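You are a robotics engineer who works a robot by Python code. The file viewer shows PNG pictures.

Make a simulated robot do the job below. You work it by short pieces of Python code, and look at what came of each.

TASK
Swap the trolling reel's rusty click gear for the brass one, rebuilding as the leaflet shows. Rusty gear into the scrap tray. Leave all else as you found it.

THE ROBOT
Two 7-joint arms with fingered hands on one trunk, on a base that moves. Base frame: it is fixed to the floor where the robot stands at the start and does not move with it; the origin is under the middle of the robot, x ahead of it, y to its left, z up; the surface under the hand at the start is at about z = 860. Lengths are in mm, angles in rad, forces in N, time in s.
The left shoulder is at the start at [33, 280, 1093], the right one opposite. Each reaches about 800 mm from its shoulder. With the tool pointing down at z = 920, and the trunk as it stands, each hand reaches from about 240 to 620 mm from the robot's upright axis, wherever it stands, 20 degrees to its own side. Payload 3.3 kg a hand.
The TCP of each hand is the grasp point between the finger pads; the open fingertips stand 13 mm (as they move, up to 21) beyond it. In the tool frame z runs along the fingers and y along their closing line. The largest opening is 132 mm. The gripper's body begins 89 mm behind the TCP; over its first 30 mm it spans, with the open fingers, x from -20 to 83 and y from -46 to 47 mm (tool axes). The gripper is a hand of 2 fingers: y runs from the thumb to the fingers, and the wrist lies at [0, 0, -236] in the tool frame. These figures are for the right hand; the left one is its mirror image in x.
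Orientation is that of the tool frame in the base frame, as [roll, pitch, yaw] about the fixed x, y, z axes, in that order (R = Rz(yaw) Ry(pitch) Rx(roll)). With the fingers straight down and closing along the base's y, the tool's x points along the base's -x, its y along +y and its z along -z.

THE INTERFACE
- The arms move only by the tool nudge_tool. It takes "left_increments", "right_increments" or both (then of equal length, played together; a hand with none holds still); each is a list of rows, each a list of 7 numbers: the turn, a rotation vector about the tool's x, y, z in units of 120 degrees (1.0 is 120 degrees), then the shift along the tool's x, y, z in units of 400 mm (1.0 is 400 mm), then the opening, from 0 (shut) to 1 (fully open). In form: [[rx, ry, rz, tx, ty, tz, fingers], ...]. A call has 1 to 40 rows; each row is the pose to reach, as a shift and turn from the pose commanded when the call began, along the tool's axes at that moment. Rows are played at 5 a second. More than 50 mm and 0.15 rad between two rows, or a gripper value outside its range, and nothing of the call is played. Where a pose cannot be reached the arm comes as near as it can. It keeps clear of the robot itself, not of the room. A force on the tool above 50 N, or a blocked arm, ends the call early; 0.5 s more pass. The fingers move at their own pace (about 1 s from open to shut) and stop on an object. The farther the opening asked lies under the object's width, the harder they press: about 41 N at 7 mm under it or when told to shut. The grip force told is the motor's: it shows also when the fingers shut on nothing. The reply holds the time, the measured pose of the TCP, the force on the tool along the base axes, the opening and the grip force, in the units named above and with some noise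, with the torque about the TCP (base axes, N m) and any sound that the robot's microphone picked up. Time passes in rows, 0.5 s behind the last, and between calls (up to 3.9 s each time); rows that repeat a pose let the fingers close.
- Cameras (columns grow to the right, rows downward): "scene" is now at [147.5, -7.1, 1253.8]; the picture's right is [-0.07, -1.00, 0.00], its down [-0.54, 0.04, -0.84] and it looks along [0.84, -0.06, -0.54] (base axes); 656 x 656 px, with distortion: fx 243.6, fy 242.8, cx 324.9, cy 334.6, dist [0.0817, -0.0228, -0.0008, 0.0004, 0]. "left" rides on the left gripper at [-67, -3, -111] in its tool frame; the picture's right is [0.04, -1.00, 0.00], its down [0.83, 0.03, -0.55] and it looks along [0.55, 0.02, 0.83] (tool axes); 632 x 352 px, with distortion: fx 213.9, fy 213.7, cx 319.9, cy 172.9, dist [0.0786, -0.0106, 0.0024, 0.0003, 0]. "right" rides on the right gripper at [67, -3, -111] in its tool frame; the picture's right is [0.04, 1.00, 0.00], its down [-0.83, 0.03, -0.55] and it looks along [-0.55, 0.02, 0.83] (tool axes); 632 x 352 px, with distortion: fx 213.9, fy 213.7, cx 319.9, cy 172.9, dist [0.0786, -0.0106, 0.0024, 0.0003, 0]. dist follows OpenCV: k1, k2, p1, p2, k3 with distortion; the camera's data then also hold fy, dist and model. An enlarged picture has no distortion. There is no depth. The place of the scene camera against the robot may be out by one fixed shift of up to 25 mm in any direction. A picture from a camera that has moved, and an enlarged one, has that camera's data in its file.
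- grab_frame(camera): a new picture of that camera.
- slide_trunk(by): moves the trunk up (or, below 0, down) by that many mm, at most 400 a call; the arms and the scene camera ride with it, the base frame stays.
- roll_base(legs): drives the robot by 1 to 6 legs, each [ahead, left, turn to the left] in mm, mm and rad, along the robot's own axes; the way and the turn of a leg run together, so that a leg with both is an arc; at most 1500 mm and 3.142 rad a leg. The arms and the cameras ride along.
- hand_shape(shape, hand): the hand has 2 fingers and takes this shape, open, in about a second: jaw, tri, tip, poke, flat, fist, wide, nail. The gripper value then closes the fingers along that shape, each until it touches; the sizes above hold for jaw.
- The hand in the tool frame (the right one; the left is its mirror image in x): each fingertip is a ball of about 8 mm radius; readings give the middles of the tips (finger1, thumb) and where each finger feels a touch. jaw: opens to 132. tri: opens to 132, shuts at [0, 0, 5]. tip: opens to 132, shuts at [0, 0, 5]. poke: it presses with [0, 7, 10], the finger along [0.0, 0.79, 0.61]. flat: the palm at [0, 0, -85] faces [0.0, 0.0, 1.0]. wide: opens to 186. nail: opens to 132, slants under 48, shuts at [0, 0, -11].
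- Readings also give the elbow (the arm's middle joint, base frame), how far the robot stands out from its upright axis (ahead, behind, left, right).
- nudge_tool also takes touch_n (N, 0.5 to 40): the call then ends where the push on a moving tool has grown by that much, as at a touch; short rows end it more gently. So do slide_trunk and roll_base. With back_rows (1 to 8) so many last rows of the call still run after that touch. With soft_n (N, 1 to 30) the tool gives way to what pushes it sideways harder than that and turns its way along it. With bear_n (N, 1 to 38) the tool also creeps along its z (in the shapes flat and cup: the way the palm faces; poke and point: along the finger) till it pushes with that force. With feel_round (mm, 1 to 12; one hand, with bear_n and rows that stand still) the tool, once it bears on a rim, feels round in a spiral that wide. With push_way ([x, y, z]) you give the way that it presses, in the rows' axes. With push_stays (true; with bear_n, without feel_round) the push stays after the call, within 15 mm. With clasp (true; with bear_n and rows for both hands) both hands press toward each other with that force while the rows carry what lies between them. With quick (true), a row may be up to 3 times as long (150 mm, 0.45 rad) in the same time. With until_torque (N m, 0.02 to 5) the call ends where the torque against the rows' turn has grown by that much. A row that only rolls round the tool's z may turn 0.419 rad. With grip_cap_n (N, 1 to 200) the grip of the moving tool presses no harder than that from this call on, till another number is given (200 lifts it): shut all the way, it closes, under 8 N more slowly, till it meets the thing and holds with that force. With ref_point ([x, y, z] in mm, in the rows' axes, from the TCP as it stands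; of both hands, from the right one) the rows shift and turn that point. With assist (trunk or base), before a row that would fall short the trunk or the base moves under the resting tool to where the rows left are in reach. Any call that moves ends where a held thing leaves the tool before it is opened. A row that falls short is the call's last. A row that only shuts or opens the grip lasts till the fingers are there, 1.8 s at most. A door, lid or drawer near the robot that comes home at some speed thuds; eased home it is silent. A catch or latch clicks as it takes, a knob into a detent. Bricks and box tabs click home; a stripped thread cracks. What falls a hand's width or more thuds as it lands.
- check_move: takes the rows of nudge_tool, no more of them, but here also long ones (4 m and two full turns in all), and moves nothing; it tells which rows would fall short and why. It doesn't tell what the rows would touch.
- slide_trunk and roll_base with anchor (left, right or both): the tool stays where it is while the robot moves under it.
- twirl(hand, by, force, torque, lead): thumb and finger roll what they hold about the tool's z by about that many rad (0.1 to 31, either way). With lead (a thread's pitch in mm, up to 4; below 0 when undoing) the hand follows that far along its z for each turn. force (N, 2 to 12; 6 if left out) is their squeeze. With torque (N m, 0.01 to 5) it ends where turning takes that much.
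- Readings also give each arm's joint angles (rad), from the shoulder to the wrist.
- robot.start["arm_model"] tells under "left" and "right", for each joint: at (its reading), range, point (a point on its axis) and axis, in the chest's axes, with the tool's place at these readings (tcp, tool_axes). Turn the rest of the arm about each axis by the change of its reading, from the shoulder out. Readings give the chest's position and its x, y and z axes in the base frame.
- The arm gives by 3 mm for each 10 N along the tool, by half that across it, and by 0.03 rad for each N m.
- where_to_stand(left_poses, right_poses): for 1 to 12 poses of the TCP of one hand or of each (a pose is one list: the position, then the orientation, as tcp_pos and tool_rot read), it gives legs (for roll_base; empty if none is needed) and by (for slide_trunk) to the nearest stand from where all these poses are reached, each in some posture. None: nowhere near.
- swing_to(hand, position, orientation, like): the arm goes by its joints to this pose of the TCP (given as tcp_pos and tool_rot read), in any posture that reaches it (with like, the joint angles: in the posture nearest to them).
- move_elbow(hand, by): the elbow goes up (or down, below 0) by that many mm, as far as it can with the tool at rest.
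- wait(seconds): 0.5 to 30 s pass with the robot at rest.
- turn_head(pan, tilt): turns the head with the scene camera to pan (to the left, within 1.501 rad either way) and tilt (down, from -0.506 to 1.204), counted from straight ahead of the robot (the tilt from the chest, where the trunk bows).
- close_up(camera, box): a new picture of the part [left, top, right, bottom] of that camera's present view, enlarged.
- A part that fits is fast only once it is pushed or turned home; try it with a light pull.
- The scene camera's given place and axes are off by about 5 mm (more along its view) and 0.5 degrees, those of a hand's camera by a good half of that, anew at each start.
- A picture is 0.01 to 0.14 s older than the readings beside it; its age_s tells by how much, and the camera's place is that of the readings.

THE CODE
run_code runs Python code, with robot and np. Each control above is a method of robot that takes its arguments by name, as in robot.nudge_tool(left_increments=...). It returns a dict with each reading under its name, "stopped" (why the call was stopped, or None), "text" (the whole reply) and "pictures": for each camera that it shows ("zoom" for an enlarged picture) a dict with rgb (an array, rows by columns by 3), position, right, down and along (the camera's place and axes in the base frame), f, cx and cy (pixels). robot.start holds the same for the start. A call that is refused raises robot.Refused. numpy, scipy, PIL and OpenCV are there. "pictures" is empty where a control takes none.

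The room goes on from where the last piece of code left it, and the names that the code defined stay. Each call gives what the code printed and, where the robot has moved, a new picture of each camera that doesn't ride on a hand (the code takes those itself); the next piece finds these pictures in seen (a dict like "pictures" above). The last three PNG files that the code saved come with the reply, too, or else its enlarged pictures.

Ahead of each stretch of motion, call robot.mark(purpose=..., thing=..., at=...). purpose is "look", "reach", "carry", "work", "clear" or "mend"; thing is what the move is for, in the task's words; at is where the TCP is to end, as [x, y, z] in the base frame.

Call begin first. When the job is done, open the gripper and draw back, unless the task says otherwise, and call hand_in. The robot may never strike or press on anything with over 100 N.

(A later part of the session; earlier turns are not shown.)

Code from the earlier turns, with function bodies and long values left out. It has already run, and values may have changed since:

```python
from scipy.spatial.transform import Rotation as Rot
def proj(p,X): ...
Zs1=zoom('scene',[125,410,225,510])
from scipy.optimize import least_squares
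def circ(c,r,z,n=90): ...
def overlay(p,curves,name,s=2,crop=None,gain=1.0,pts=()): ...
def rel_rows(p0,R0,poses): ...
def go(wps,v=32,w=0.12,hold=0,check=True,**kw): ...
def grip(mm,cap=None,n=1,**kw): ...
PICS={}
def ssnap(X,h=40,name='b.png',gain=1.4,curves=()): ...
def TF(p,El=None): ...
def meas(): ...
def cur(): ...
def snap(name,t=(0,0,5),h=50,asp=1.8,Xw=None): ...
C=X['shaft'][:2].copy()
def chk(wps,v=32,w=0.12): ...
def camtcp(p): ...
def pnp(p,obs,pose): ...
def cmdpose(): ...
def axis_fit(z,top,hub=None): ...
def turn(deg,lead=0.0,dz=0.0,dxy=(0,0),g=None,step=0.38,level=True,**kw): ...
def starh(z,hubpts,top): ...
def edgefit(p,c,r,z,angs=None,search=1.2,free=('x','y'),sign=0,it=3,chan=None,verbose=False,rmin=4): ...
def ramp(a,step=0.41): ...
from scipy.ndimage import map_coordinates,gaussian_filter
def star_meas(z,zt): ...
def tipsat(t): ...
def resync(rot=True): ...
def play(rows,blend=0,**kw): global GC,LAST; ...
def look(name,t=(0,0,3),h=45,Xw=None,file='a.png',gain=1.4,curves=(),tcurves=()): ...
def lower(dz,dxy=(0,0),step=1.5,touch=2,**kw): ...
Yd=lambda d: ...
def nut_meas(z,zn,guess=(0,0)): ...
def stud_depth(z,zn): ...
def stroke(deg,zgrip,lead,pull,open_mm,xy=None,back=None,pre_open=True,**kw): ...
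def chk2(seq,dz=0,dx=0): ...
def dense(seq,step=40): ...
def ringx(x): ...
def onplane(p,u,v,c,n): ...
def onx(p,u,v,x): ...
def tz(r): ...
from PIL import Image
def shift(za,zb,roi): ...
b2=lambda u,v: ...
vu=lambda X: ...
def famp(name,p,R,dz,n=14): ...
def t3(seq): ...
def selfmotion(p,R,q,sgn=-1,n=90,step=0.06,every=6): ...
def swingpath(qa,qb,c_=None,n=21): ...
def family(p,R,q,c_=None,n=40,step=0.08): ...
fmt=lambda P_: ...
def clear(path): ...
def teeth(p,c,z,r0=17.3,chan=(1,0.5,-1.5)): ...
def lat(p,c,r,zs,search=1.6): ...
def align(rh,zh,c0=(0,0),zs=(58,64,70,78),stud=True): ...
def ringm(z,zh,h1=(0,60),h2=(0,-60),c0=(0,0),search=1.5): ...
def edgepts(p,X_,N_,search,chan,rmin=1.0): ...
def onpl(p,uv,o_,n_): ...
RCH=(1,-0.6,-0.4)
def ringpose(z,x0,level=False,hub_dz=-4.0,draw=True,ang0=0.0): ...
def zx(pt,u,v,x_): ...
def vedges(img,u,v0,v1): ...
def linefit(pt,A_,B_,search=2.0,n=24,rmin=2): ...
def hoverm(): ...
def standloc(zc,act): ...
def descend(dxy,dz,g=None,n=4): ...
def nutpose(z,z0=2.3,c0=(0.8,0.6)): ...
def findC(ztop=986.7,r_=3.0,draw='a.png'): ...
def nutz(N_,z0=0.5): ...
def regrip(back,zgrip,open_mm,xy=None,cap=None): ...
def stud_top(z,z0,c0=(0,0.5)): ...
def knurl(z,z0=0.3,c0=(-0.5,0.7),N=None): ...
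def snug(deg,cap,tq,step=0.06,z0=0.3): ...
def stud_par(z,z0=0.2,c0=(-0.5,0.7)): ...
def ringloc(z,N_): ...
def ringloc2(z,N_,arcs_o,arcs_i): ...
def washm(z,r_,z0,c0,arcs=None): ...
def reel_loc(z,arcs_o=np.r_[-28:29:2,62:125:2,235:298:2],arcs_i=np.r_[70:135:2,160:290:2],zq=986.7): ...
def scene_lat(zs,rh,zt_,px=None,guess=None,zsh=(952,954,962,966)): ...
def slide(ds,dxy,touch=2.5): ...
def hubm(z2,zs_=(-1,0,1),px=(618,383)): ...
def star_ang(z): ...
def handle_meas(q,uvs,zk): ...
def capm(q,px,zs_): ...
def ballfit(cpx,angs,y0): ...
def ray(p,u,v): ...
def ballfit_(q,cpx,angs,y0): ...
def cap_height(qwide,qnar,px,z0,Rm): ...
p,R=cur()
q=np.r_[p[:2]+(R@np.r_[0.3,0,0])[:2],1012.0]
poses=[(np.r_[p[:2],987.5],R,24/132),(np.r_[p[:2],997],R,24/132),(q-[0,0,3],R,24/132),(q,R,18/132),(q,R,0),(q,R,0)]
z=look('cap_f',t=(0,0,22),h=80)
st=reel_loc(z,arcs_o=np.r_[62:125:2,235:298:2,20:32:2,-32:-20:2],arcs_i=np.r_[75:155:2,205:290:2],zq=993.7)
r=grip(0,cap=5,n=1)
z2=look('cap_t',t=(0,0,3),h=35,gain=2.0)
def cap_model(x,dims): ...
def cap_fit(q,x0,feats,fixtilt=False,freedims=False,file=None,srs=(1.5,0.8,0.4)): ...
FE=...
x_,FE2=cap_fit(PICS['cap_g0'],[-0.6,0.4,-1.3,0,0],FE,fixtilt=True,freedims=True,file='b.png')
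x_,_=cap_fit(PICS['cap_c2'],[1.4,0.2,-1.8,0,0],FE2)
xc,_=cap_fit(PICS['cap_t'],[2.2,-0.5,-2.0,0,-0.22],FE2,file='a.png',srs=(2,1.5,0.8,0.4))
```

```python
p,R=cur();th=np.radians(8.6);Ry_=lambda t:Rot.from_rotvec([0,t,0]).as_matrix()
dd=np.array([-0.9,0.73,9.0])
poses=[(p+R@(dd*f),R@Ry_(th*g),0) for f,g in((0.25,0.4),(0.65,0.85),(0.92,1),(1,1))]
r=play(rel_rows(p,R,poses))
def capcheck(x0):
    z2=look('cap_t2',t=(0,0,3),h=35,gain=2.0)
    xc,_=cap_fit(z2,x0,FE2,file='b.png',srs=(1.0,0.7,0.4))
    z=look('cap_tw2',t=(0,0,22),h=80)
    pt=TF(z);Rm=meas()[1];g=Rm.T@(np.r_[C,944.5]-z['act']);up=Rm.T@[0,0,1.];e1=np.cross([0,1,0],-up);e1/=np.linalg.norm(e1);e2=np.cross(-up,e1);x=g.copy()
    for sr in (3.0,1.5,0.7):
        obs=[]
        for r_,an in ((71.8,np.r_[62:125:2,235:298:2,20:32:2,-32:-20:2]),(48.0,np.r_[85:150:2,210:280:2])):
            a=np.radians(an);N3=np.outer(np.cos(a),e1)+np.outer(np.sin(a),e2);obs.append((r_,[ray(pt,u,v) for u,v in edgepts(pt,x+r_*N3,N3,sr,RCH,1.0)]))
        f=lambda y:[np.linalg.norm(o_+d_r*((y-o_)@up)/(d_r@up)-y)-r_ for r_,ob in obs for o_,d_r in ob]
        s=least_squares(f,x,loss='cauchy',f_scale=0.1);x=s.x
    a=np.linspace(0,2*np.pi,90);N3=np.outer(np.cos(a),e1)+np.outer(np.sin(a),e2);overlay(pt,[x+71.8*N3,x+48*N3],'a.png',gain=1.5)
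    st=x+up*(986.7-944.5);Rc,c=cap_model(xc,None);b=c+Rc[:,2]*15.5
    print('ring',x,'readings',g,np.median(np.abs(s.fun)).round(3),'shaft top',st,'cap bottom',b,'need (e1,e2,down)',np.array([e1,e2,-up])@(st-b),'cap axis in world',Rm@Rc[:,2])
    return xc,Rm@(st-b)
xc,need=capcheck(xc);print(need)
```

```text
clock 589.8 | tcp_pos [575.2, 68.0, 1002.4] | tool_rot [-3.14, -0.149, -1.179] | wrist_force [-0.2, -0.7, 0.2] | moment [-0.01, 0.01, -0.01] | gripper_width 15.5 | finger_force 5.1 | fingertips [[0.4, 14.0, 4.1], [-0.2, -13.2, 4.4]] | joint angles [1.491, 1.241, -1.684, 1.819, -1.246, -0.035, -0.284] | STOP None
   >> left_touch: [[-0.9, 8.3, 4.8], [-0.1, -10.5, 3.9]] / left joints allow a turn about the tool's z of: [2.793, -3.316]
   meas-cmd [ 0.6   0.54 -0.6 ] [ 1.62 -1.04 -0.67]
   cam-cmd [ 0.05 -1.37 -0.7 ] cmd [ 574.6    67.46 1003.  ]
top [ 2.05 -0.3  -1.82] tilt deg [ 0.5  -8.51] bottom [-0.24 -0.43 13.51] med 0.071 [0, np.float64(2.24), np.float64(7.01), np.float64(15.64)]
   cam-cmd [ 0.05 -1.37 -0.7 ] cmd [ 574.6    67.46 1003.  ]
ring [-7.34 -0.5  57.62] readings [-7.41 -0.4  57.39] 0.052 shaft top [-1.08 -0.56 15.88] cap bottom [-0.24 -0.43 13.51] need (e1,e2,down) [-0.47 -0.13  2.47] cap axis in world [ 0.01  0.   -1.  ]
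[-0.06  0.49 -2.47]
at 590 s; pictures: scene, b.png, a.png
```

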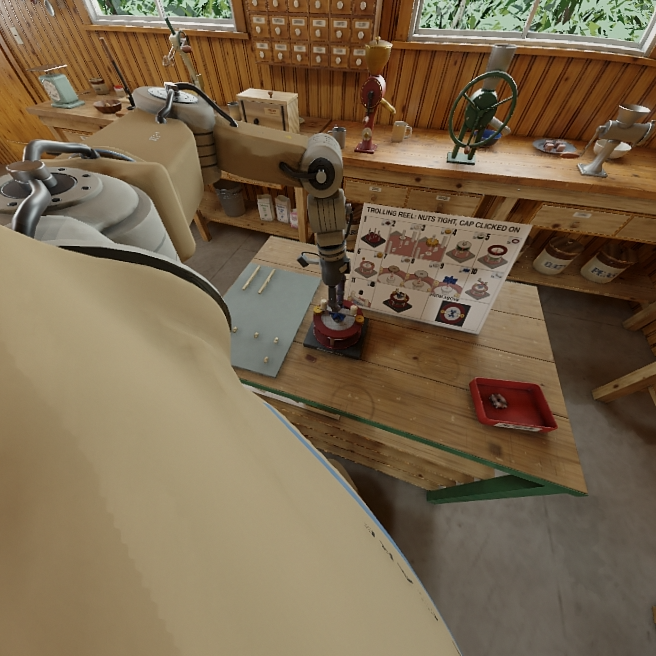

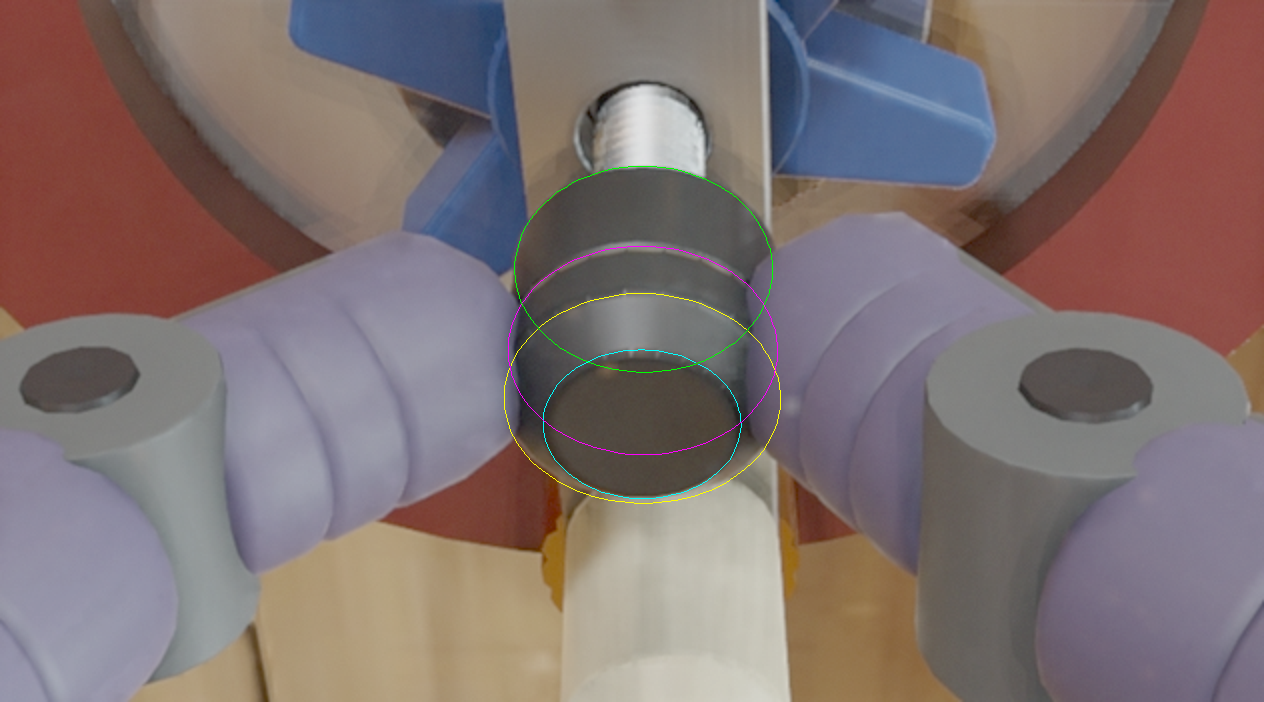

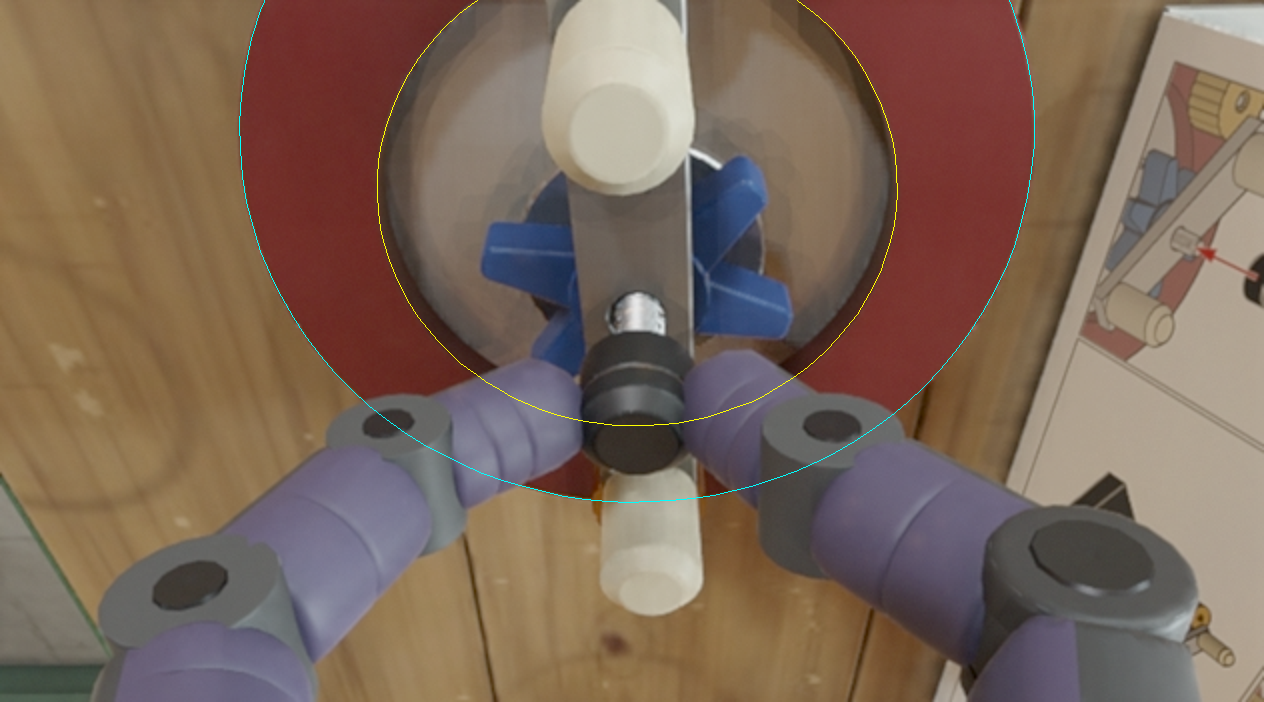

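```python
p,R=cur()
poses=[(p+np.r_[need[:2]*0.9,-d],R,0) for d in (0.8,2,3.2,4.6,6.2,8,9.6,11,12,13)]
r=play(rel_rows(p,R,poses),touch_n=2.5)
print(r['stopped'],[l for l in r['text'].split('\n') if any(w in l.lower() for w in ('sound','click','pop','hear'))])
xc,need=capcheck(xc);print(need)
```

```text
clock 591.4 | tcp_pos [574.7, 66.2, 998.3] | tool_rot [-3.14, -0.149, -1.177] | wrist_force [1.4, 0.3, -1.7] | moment [-0.02, -0.02, 0.02] | gripper_width 15.8 | finger_force 5.5 | fingertips [[-0.9, 14.4, 4.9], [-0.2, -13.2, 4.4]] | joint angles [1.478, 1.239, -1.686, 1.817, -1.234, -0.044, -0.286] | STOP stopped in row 6 (left hand): the force on the tool changed by as much as was asked; the commanded pose now lies on the row's line, as far along as the tool got
   >> left_touch: [[-0.1, 7.6, 4.2], [-0.3, -10.4, 3.2]] / left joints allow a turn about the tool's z of: [2.618, -3.316] / stopped in row 6 (left hand): the force on the tool changed by as much as was asked; the commanded pose now lies on the row's line, as far along as the tool got
   resync [575.    67.54 999.18] moved [ 0.44 -0.36  9.18] 
   meas-cmd [-0.3  -1.34 -0.88] [ 1.62 -1.03  1.33]
stopped in row 6 (left hand): the force on the tool changed by as much as was asked; the commanded pose now lies on the row's line, as far along as the tool got []
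   cam-cmd [-1.8  -1.07 -0.19] cmd [575.    67.54 999.18]
top [ 2.33 -0.15 -1.58] tilt deg [  2.16 -10.72] bottom [-0.56 -0.73 13.64] med 0.07 [0, np.float64(2.24), np.float64(7.01), np.float64(15.64)]
   cam-cmd [-1.8  -1.07 -0.19] cmd [575.    67.54 999.18]
ring [-6.38 -1.27 53.58] readings [-7.13 -1.58 53.68] 0.047 shaft top [-0.11 -1.34 11.85] cap bottom [-0.56 -0.73 13.64] need (e1,e2,down) [ 0.17 -0.6  -1.83] cap axis in world [ 0.02  0.05 -1.  ]
[0.62 0.07 1.83]
at 591 s; pictures: scene, b.png, a.png
```

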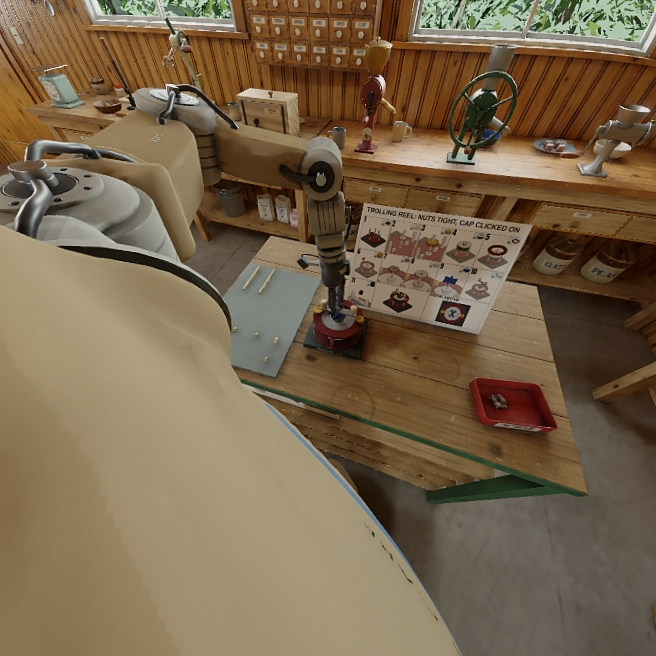

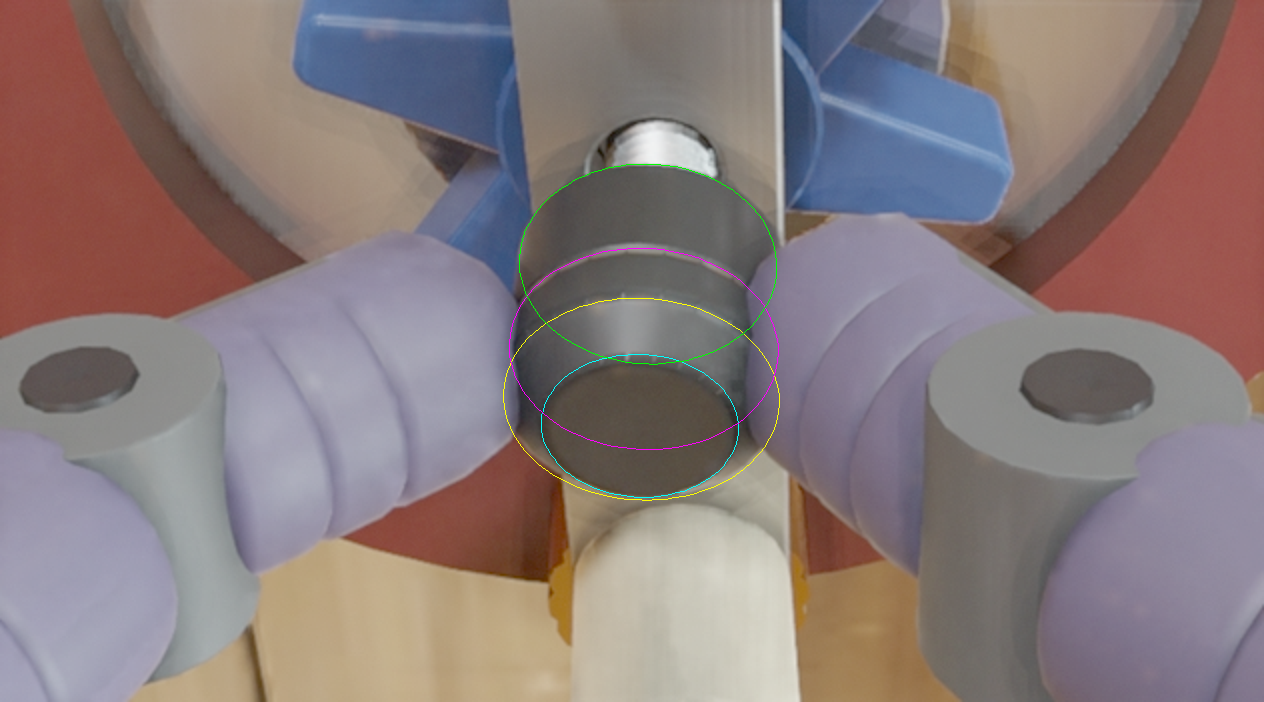

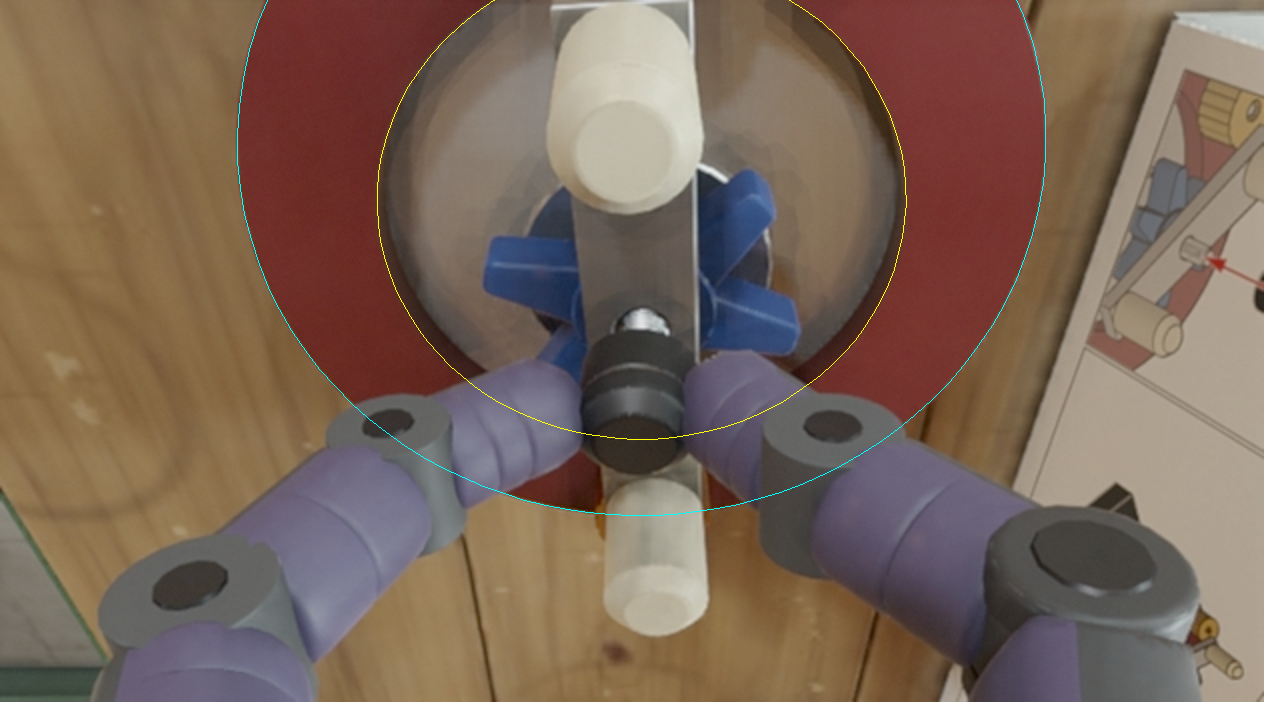

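```python
p,R=cur()
poses=[(p+np.r_[0.7,0.1,-d],R,0) for d in (0.7,2,3.4,4.8,6,7,8,9)]
r=play(rel_rows(p,R,poses),touch_n=4)
print(r['stopped'],[l for l in r['text'].split('\n') if any(w in l.lower() for w in ('sound','click','pop','hear'))])
xc,need=capcheck(xc);print(need)
```

```text
clock 593.5 | tcp_pos [575.3, 67.0, 991.0] | tool_rot [-3.14, -0.149, -1.177] | wrist_force [0.4, -0.3, 1.6] | moment [-0.01, 0.02, -0.02] | gripper_width 15.8 | finger_force 4.8 | fingertips [[-0.9, 14.4, 4.9], [-0.2, -13.2, 4.4]] | joint angles [1.457, 1.234, -1.691, 1.799, -1.21, -0.051, -0.302] | STOP None
   >> left_touch: [[0.2, 7.9, 3.7], [-0.4, -9.0, 3.4]] / left joints allow a turn about the tool's z of: [2.618, -3.316]
   meas-cmd [-0.4  -0.64  0.82] [ 1.62 -1.03  1.33]
None []
   cam-cmd [-1.14 -1.88 -0.47] cmd [575.7   67.64 990.18]
top [ 2.02 -0.18 -2.31] tilt deg [ 1.17 -7.94] bottom [-0.12 -0.5  13.04] med 0.069 [0, np.float64(2.24), np.float64(7.01), np.float64(15.64)]
   cam-cmd [-1.14 -1.88 -0.47] cmd [575.7   67.64 990.18]
ring [-5.12 -0.13 46.31] readings [-6.23 -0.67 45.44] 0.047 shaft top [ 1.14 -0.19  4.58] cap bottom [-0.12 -0.5  13.04] need (e1,e2,down) [-0.    0.32 -8.55] cap axis in world [ 0.02 -0.   -1.  ]
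[-0.3  -0.12  8.55]
at 593 s; pictures: scene, b.png, a.png
```

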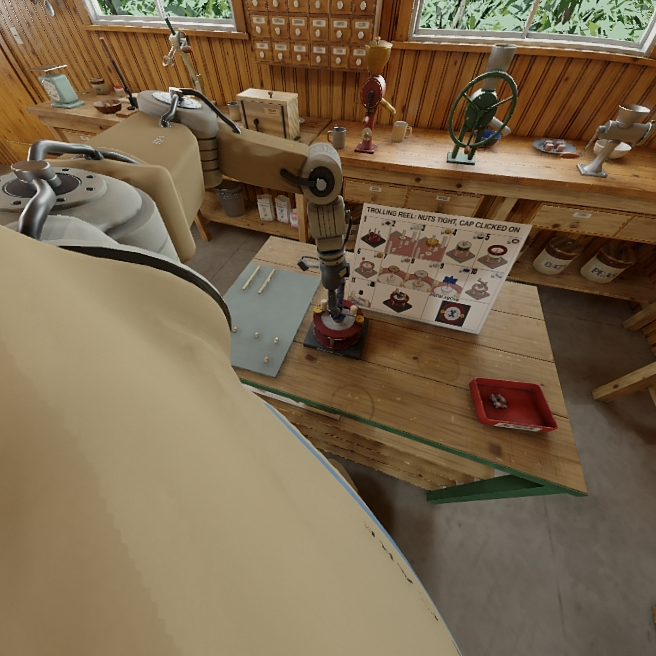

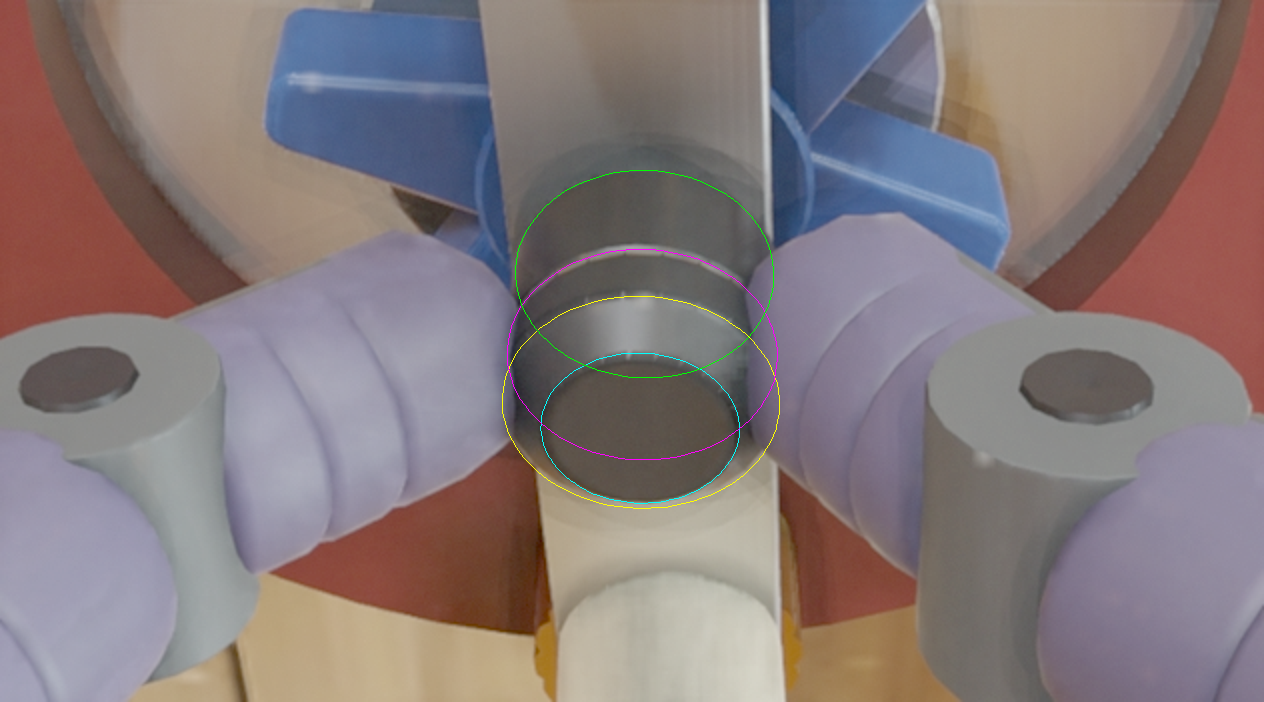

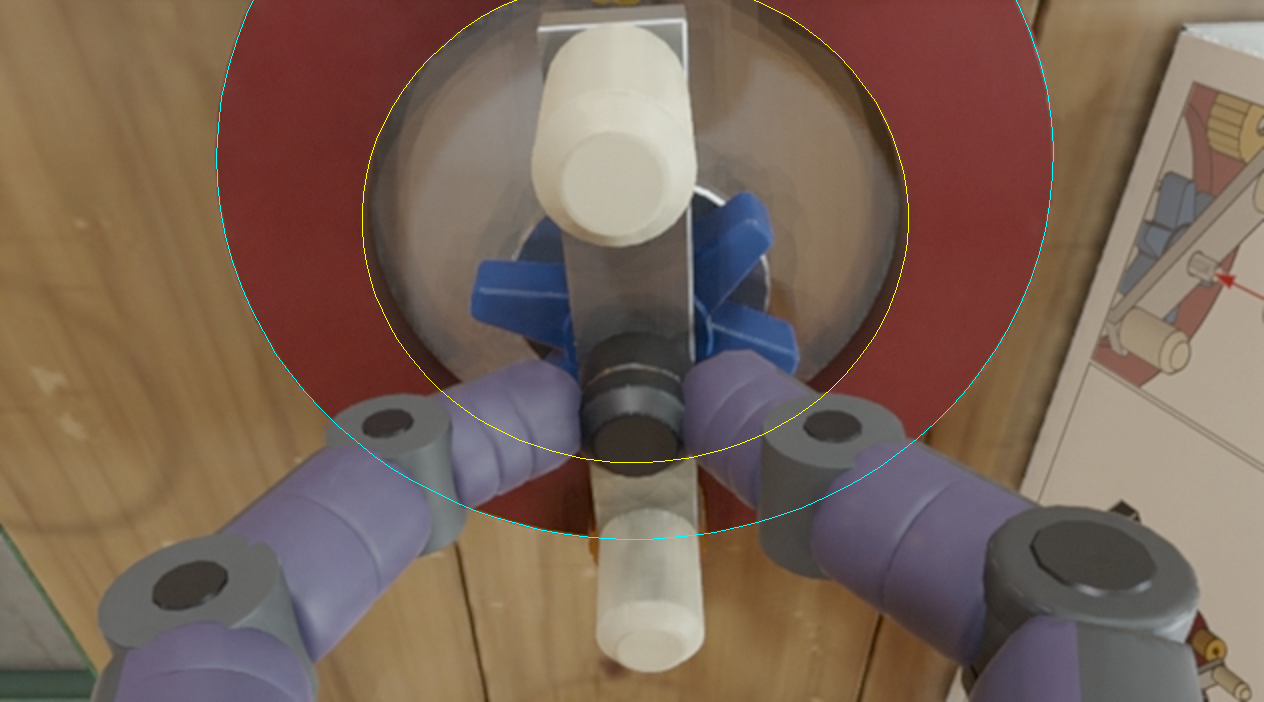

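```python
r=grip(38,n=2)
print(r['left_gripper_width'],r.get('left_touch'))
assert r['left_gripper_width']>33
p,R=cur();Rl=Yd(-67.5)
q=np.r_[575.6,66.8,1013.0]
r=go([(np.r_[p[:2],1002],None,38,4),(q,Rl,30,0)],v=12,w=0.08)
z=look('cap_f',t=(0,0,22),h=80)
st=reel_loc(z,arcs_o=np.r_[62:125:2,235:298:2,20:32:2,-32:-20:2],arcs_i=np.r_[75:155:2,205:290:2],zq=993.7)
z2=snap('cap_f2',t=(0,0,16),h=35)
xr,_=cap_fit(z2,[*st,0,0],FE2,file='b.png')
zs=ssnap(np.r_[C,985],h=25,name='c.png');PICS['cap_rest_scene']=zs
```

```text
clock 594.8 | tcp_pos [575.0, 67.2, 990.5] | tool_rot [-3.14, -0.149, -1.177] | wrist_force [-0.2, -0.1, -0.2] | moment [-0.01, 0.01, 0.02] | gripper_width 36.4 | finger_force 0.1 | fingertips [[-0.2, 26.5, 5.4], [-0.1, -28.3, 5.0]] | joint angles [1.457, 1.234, -1.693, 1.799, -1.21, -0.051, -0.302] | STOP None
   >> left_mean force: [0.04, 0.14, 0.74] / left joints allow a turn about the tool's z of: [2.618, -3.316]
   meas-cmd [-0.7  -0.44  0.32] [ 1.62 -1.03  1.33]
36.4 None
  clock 596.4 | tcp_pos [574.7, 66.1, 1010.8] | tool_rot [3.136, -0.002, -1.176] | wrist_force [0.2, 0.4, -0.1] | moment [0.01, 0.02, 0.0] | gripper_width 29.5 | finger_force 0.0 | fingertips [[-0.1, 23.1, 4.9], [0.1, -23.7, 4.5]] | joint angles [1.539, 1.103, -1.688, 1.756, -1.426, -0.042, -0.197] | STOP None
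   >> left joints allow a turn about the tool's z of: [2.793, -3.142]
   meas-cmd [-0.9 -0.7 -2.2] [-3.99  4.4   2.09]
   cam-cmd [-1.29 -0.08 -2.42] cmd [ 575.6   66.8 1013. ]
ring [ 1.45 -1.09 67.44] readings [ 0.64 -1.49 66.19] med 0.055 -> axis at z=994 [ 1.55 -0.81 18.24]
top [ 0.88 -0.88 17.54] tilt deg [0.02 0.01] bottom [ 0.88 -0.88 33.04] med 0.046 [0, np.float64(2.24), np.float64(7.01), np.float64(15.64)]
at 596 s; pictures: scene, a.png, b.png, c.png
```

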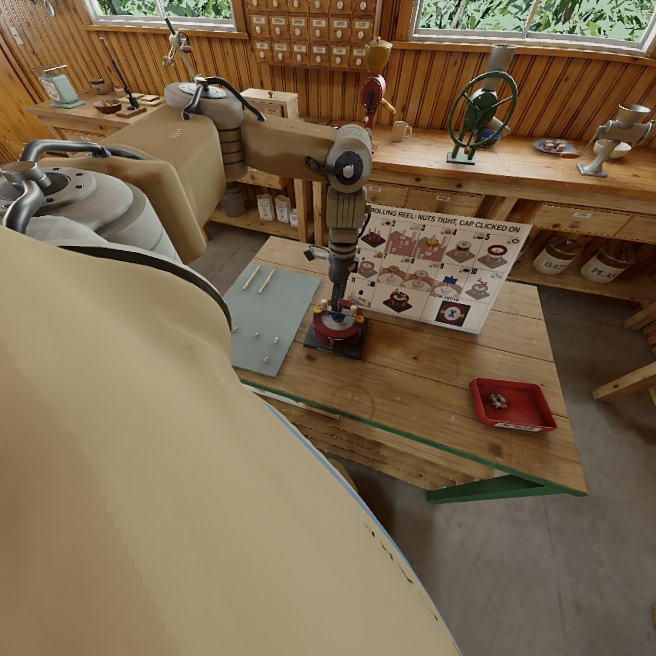

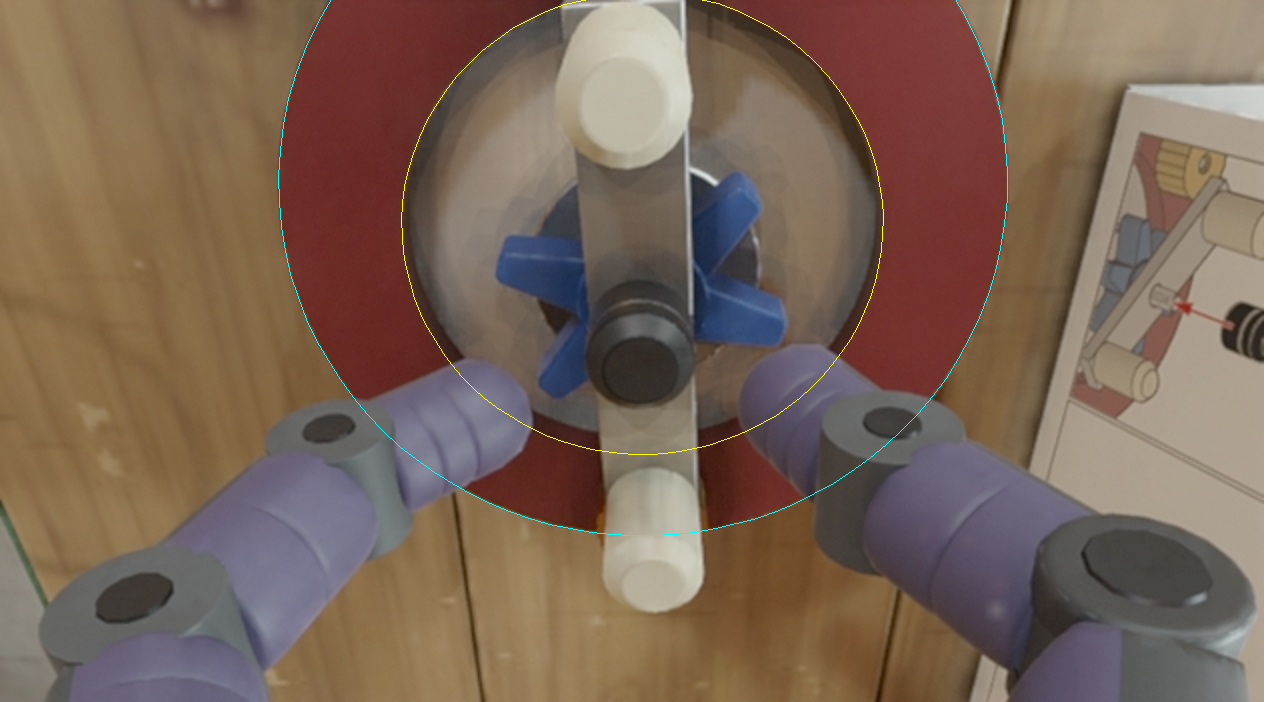

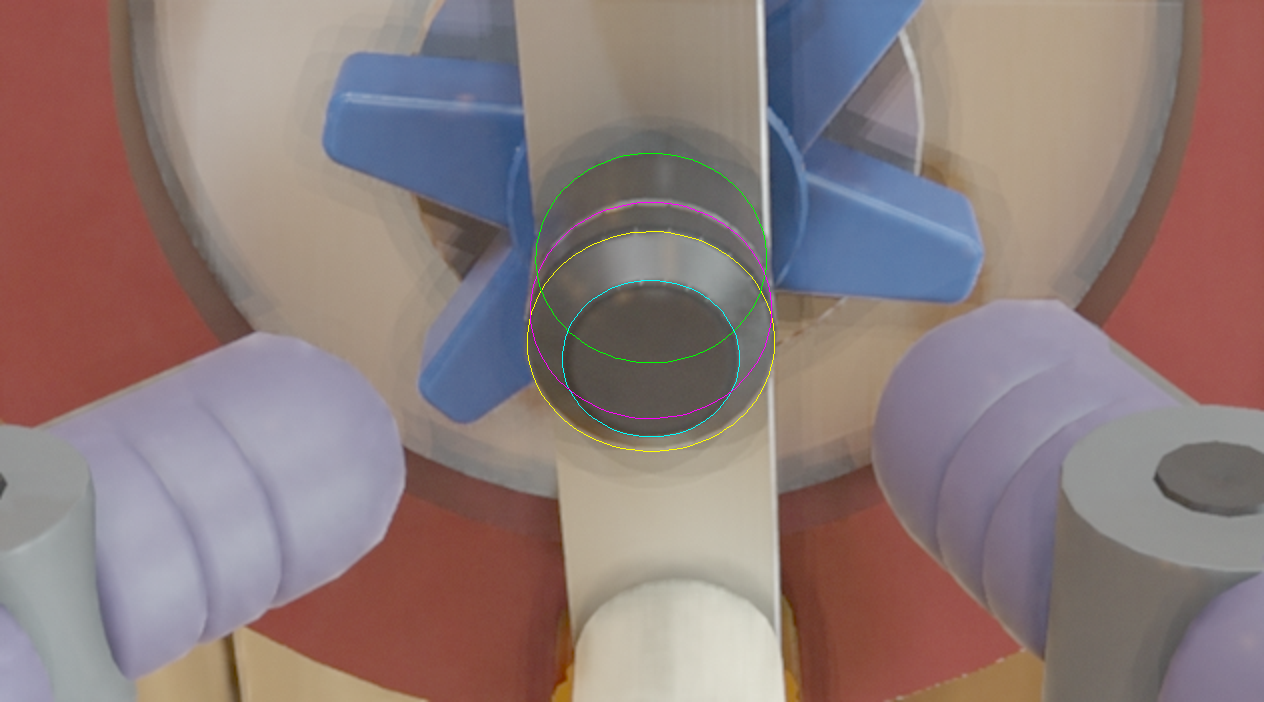

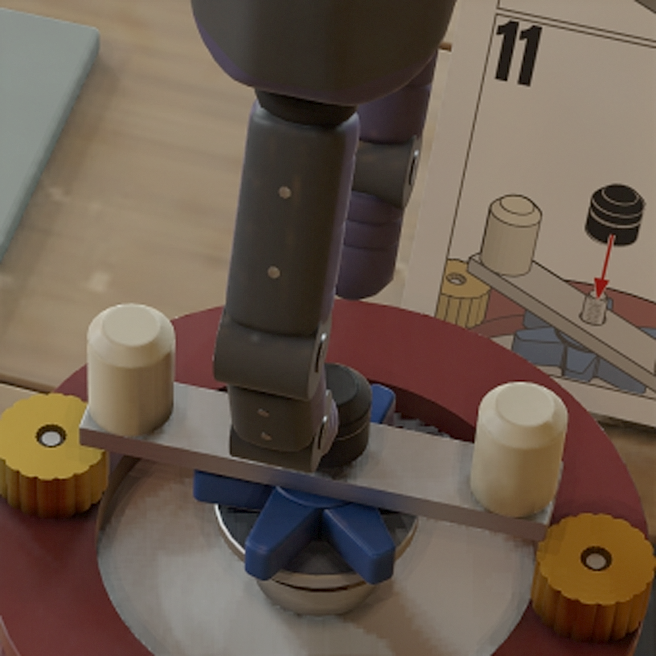

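```python
robot.mark(purpose='work',thing='black cap',at=[575.8,66.1,1004])
d=[0.6/400,-1.0/400]
r=play([[0,0,0,0,0,0,0]],grip_cap_n=30)
print(r['left_gripper_width'])
rows=[[0,0,0,*d,k/400,0] for k in (1.5,3.5,5,6.5,8,9.5,11,12.5,14,15.5,17)]
r=play(rows,touch_n=22)
print(r['text'][:60],r['stopped'],[l for l in r['text'].split('\n') if any(w in l.lower() for w in ('sound','click','pop','hear'))])
z=look('cap_p',t=(0,0,10),h=40,gain=1.8)
zs=ssnap(np.r_[C,985],h=25,name='b.png')
```

```text
clock 598.3 | tcp_pos [574.7, 66.1, 1010.7] | tool_rot [3.136, -0.003, -1.176] | wrist_force [-0.5, -0.1, -0.4] | moment [0.01, 0.01, 0.02] | gripper_width 0.0 | finger_force 29.7 | fingertips [[-0.8, 7.3, 4.8], [-0.3, -4.3, 3.8]] | joint angles [1.539, 1.103, -1.688, 1.756, -1.426, -0.042, -0.197] | STOP None
   >> left_mean force: [-0.16, 0.0, 0.05] / left joints allow a turn about the tool's z of: [2.793, -3.142]
   meas-cmd [-0.9 -0.7 -2.3] [-4.92  4.01  2.09]
0.0
  clock 601.1 | tcp_pos [578.3, 67.5, 1006.5] | tool_rot [3.136, -0.002, -1.176] | wrist_force [0.4, -0.5, 2.0] | moment [0.0, 0.0, 0.02] | gripper_width 0.0 | finger_force 29.8 | fingertips [[0.1, 6.6, 3.6], [0.2, -2.5, 3.4]] | joint angles [1.522, 1.096, -1.688, 1.728, -1.412, -0.047, -0.218] | STOP stopped in row 11 (left hand): the force on the tool changed by as much as was asked; the commanded pose now lies on the row's line, as far along as the tool got
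   >> left joints allow a turn about the tool's z of: [2.793, -3.142] / heard: snap / stopped in row 11 (left hand): the force on the tool changed by as much as was asked; the commanded pose now lies on the row's line, as far along as the tool got
   resync [ 576.17   67.09 1005.  ] moved [-0.58  0.46  9.  ] 
   meas-cmd [2.13 0.41 1.5 ] [-3.99  4.4   2.09]
clock: 601.1
left_tcp_pos: [578.3, 67.5, 1006.5]
left_tool_r stopped in row 11 (left hand): the force on the tool changed by as much as was asked; the commanded pose now lies on the row's line, as far along as the tool got ['heard: snap']
   cam-cmd [ 1.21  0.3  -0.31] cmd [ 576.17   67.09 1005.  ]
at 601 s; pictures: scene, a.png, b.png
```

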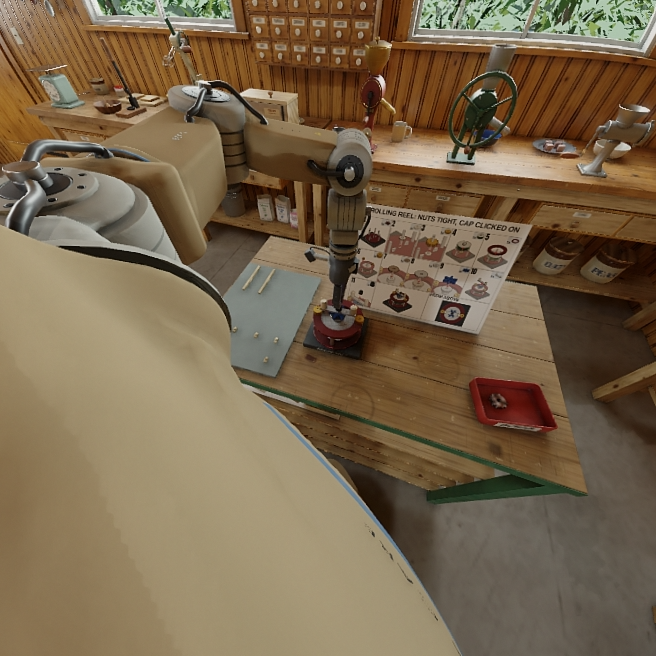

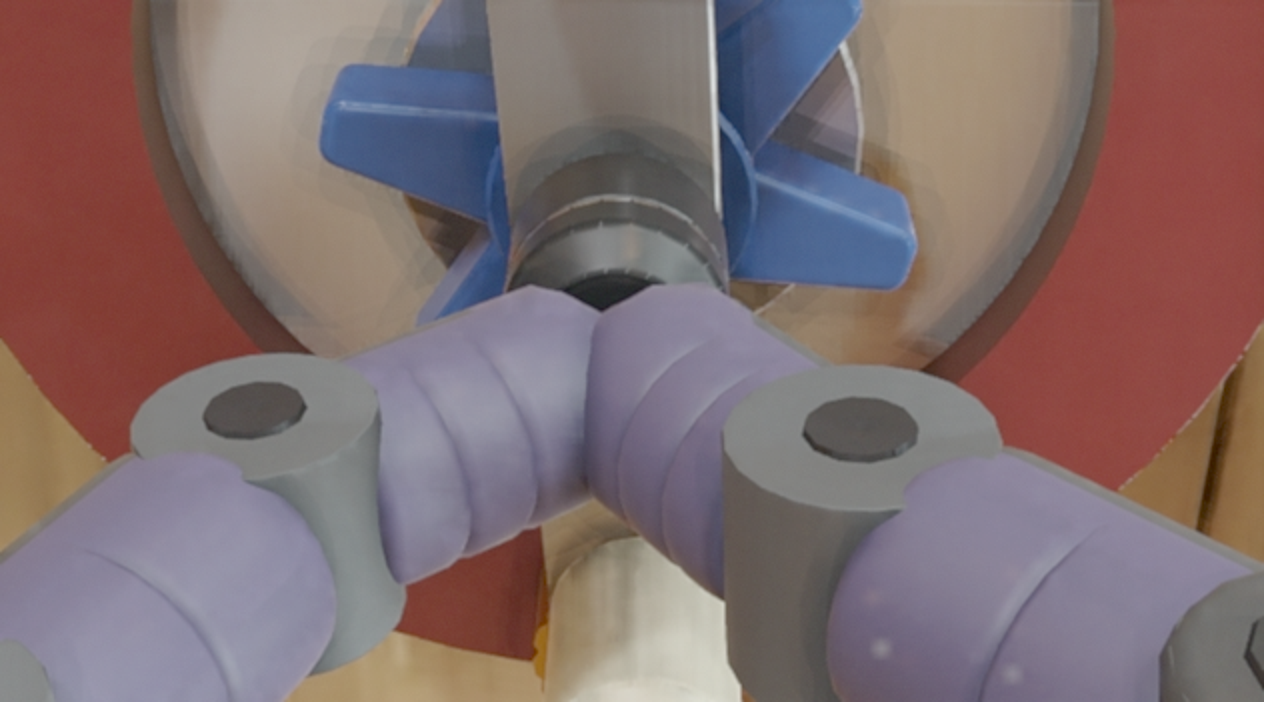

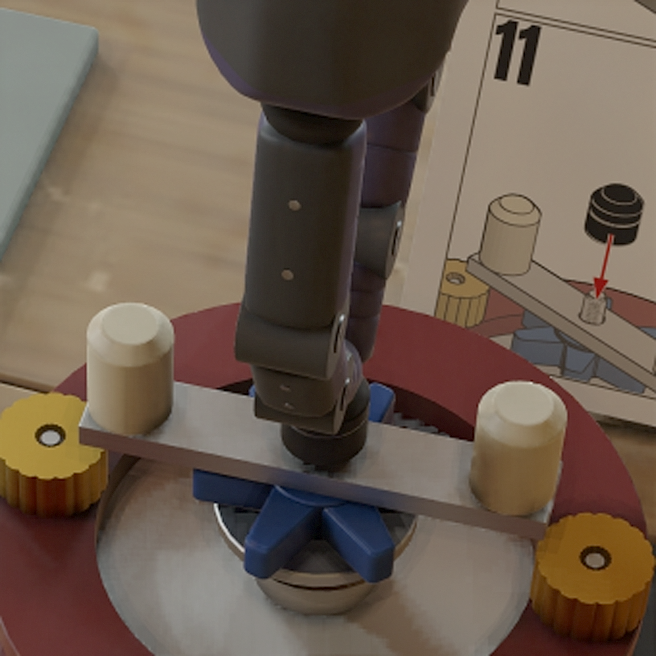

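```python
p,R=cur()
end=np.r_[p[0]-75,p[1]+25,1125]
robot.mark(purpose='clear',thing='black cap',at=list(end))
wps=[(p+[0,0,40],R,30,20),(end,R,132,0)]
if chk(wps): r=go(wps,grip_cap_n=200)
zs=ssnap(np.r_[C,985],h=25,name='b.png');PICS['final_scene']=zs
A=np.array(PICS['cap_rest_scene']['rgb'])[330:530,230:430];B=np.array(zs['rgb'])[330:530,230:430]
Image.fromarray(np.clip(np.hstack([A,B]).astype(float)*1.9,0,255).astype(np.uint8)).resize((1400,700),Image.BICUBIC).save('a.png')
zf=ssnap(np.r_[C,940],h=110,name='c.png')
```

```text
7 every row is in reach
  clock 602.9 | tcp_pos [502.7, 90.3, 1126.1] | tool_rot [3.138, -0.003, -1.176] | wrist_force [-0.3, -0.4, 0.2] | moment [0.0, -0.04, 0.03] | gripper_width 115.4 | finger_force 0.0 | fingertips [[-0.2, 68.7, 5.9], [-0.4, -70.8, 5.1]] | joint angles [2.491, 1.232, -2.351, 2.225, -1.485, 0.276, 0.044] | STOP None
   >> left joints allow a turn about the tool's z of: [2.967, -2.967]
   meas-cmd [ 1.53 -1.79  1.1 ] [-4.15  2.17  2.09]
at 603 s; pictures: scene, b.png, a.png, c.png
```

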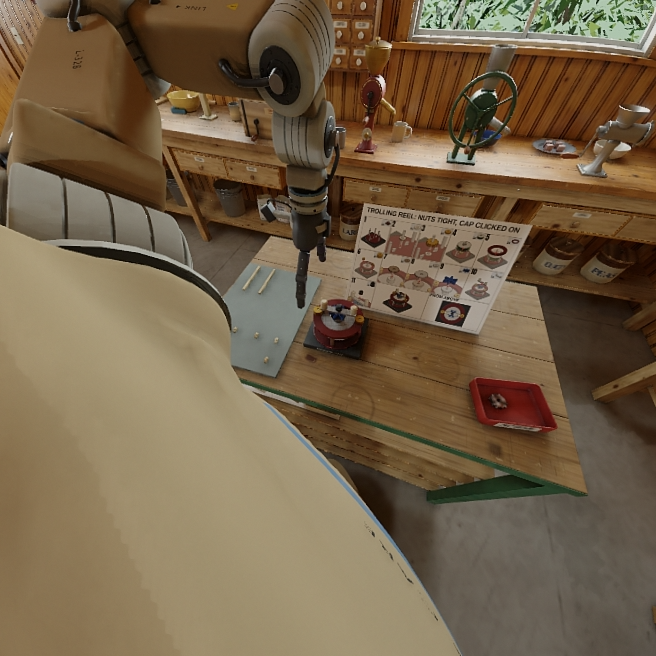

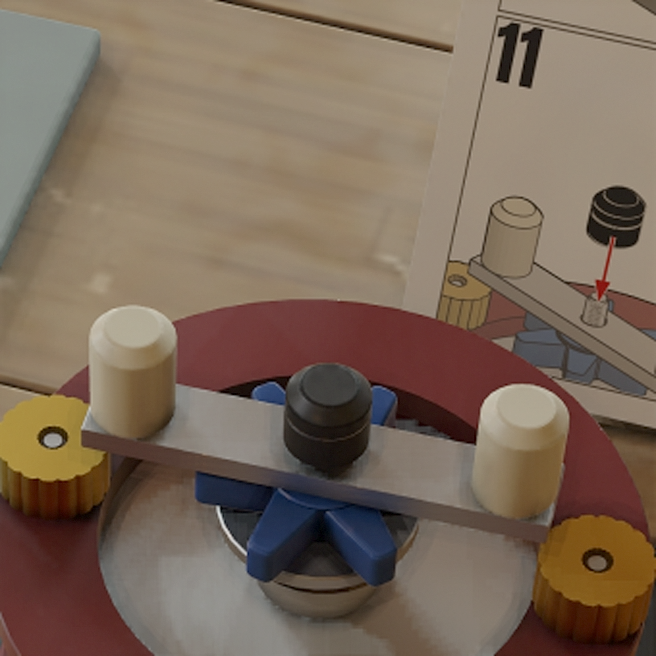

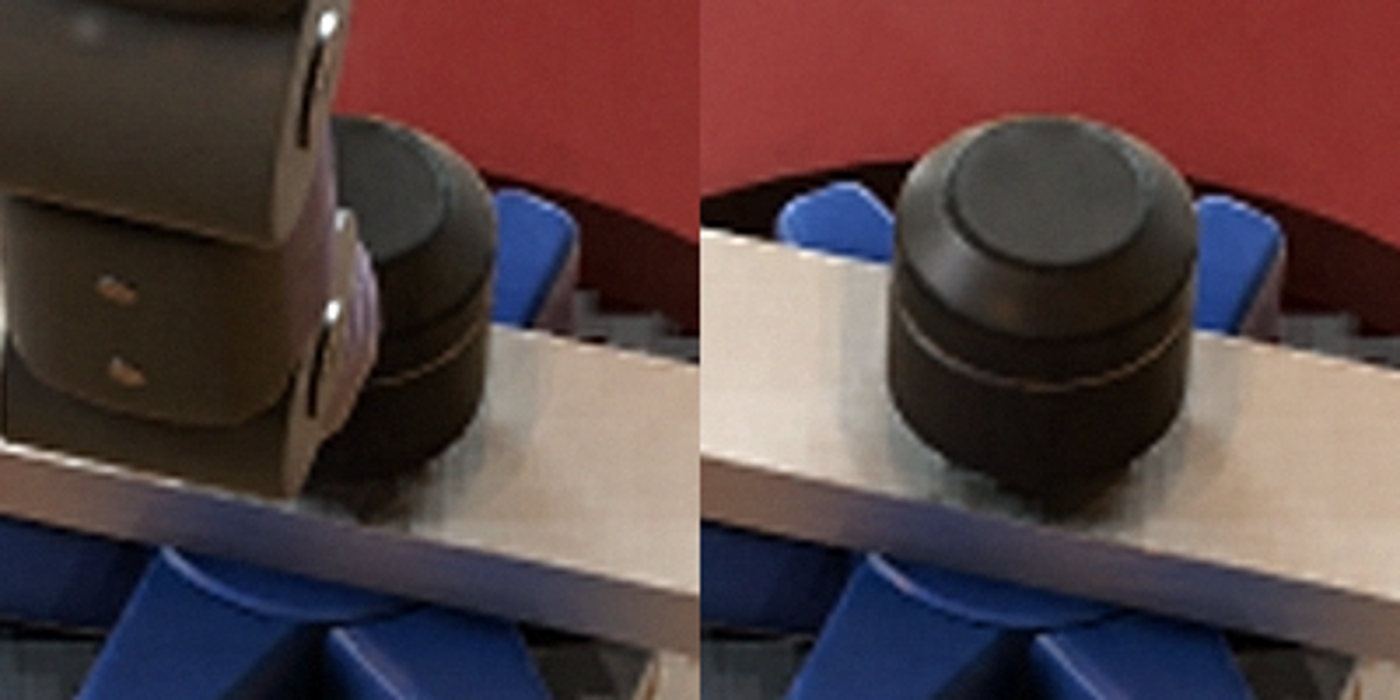

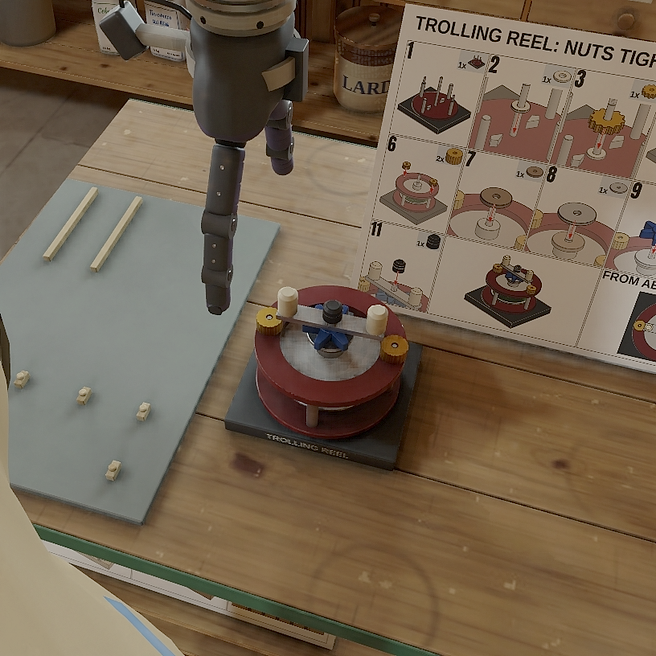

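```python
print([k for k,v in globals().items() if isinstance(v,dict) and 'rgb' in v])
Image.fromarray(np.clip(np.array(Zs1['rgb']).astype(float)*1.5,0,255).astype(np.uint8)).resize((1312,1312),Image.BICUBIC).save('a.png')
overlay(TF(PICS['cap_hover']),[],'b.png',gain=1.5)
zz_=look('final_hand',Xw=np.r_[C,975],h=75,file='c.png',gain=1.5)
```

```text
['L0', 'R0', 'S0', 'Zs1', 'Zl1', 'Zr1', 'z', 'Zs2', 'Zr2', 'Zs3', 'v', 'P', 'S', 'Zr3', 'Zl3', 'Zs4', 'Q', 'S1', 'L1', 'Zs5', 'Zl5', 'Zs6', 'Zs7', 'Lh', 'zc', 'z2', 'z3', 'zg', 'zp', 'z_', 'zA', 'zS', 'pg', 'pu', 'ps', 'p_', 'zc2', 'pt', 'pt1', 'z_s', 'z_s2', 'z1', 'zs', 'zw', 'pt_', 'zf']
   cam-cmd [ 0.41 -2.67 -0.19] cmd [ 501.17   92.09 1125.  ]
at 603 s; pictures: a.png, b.png, c.png
```

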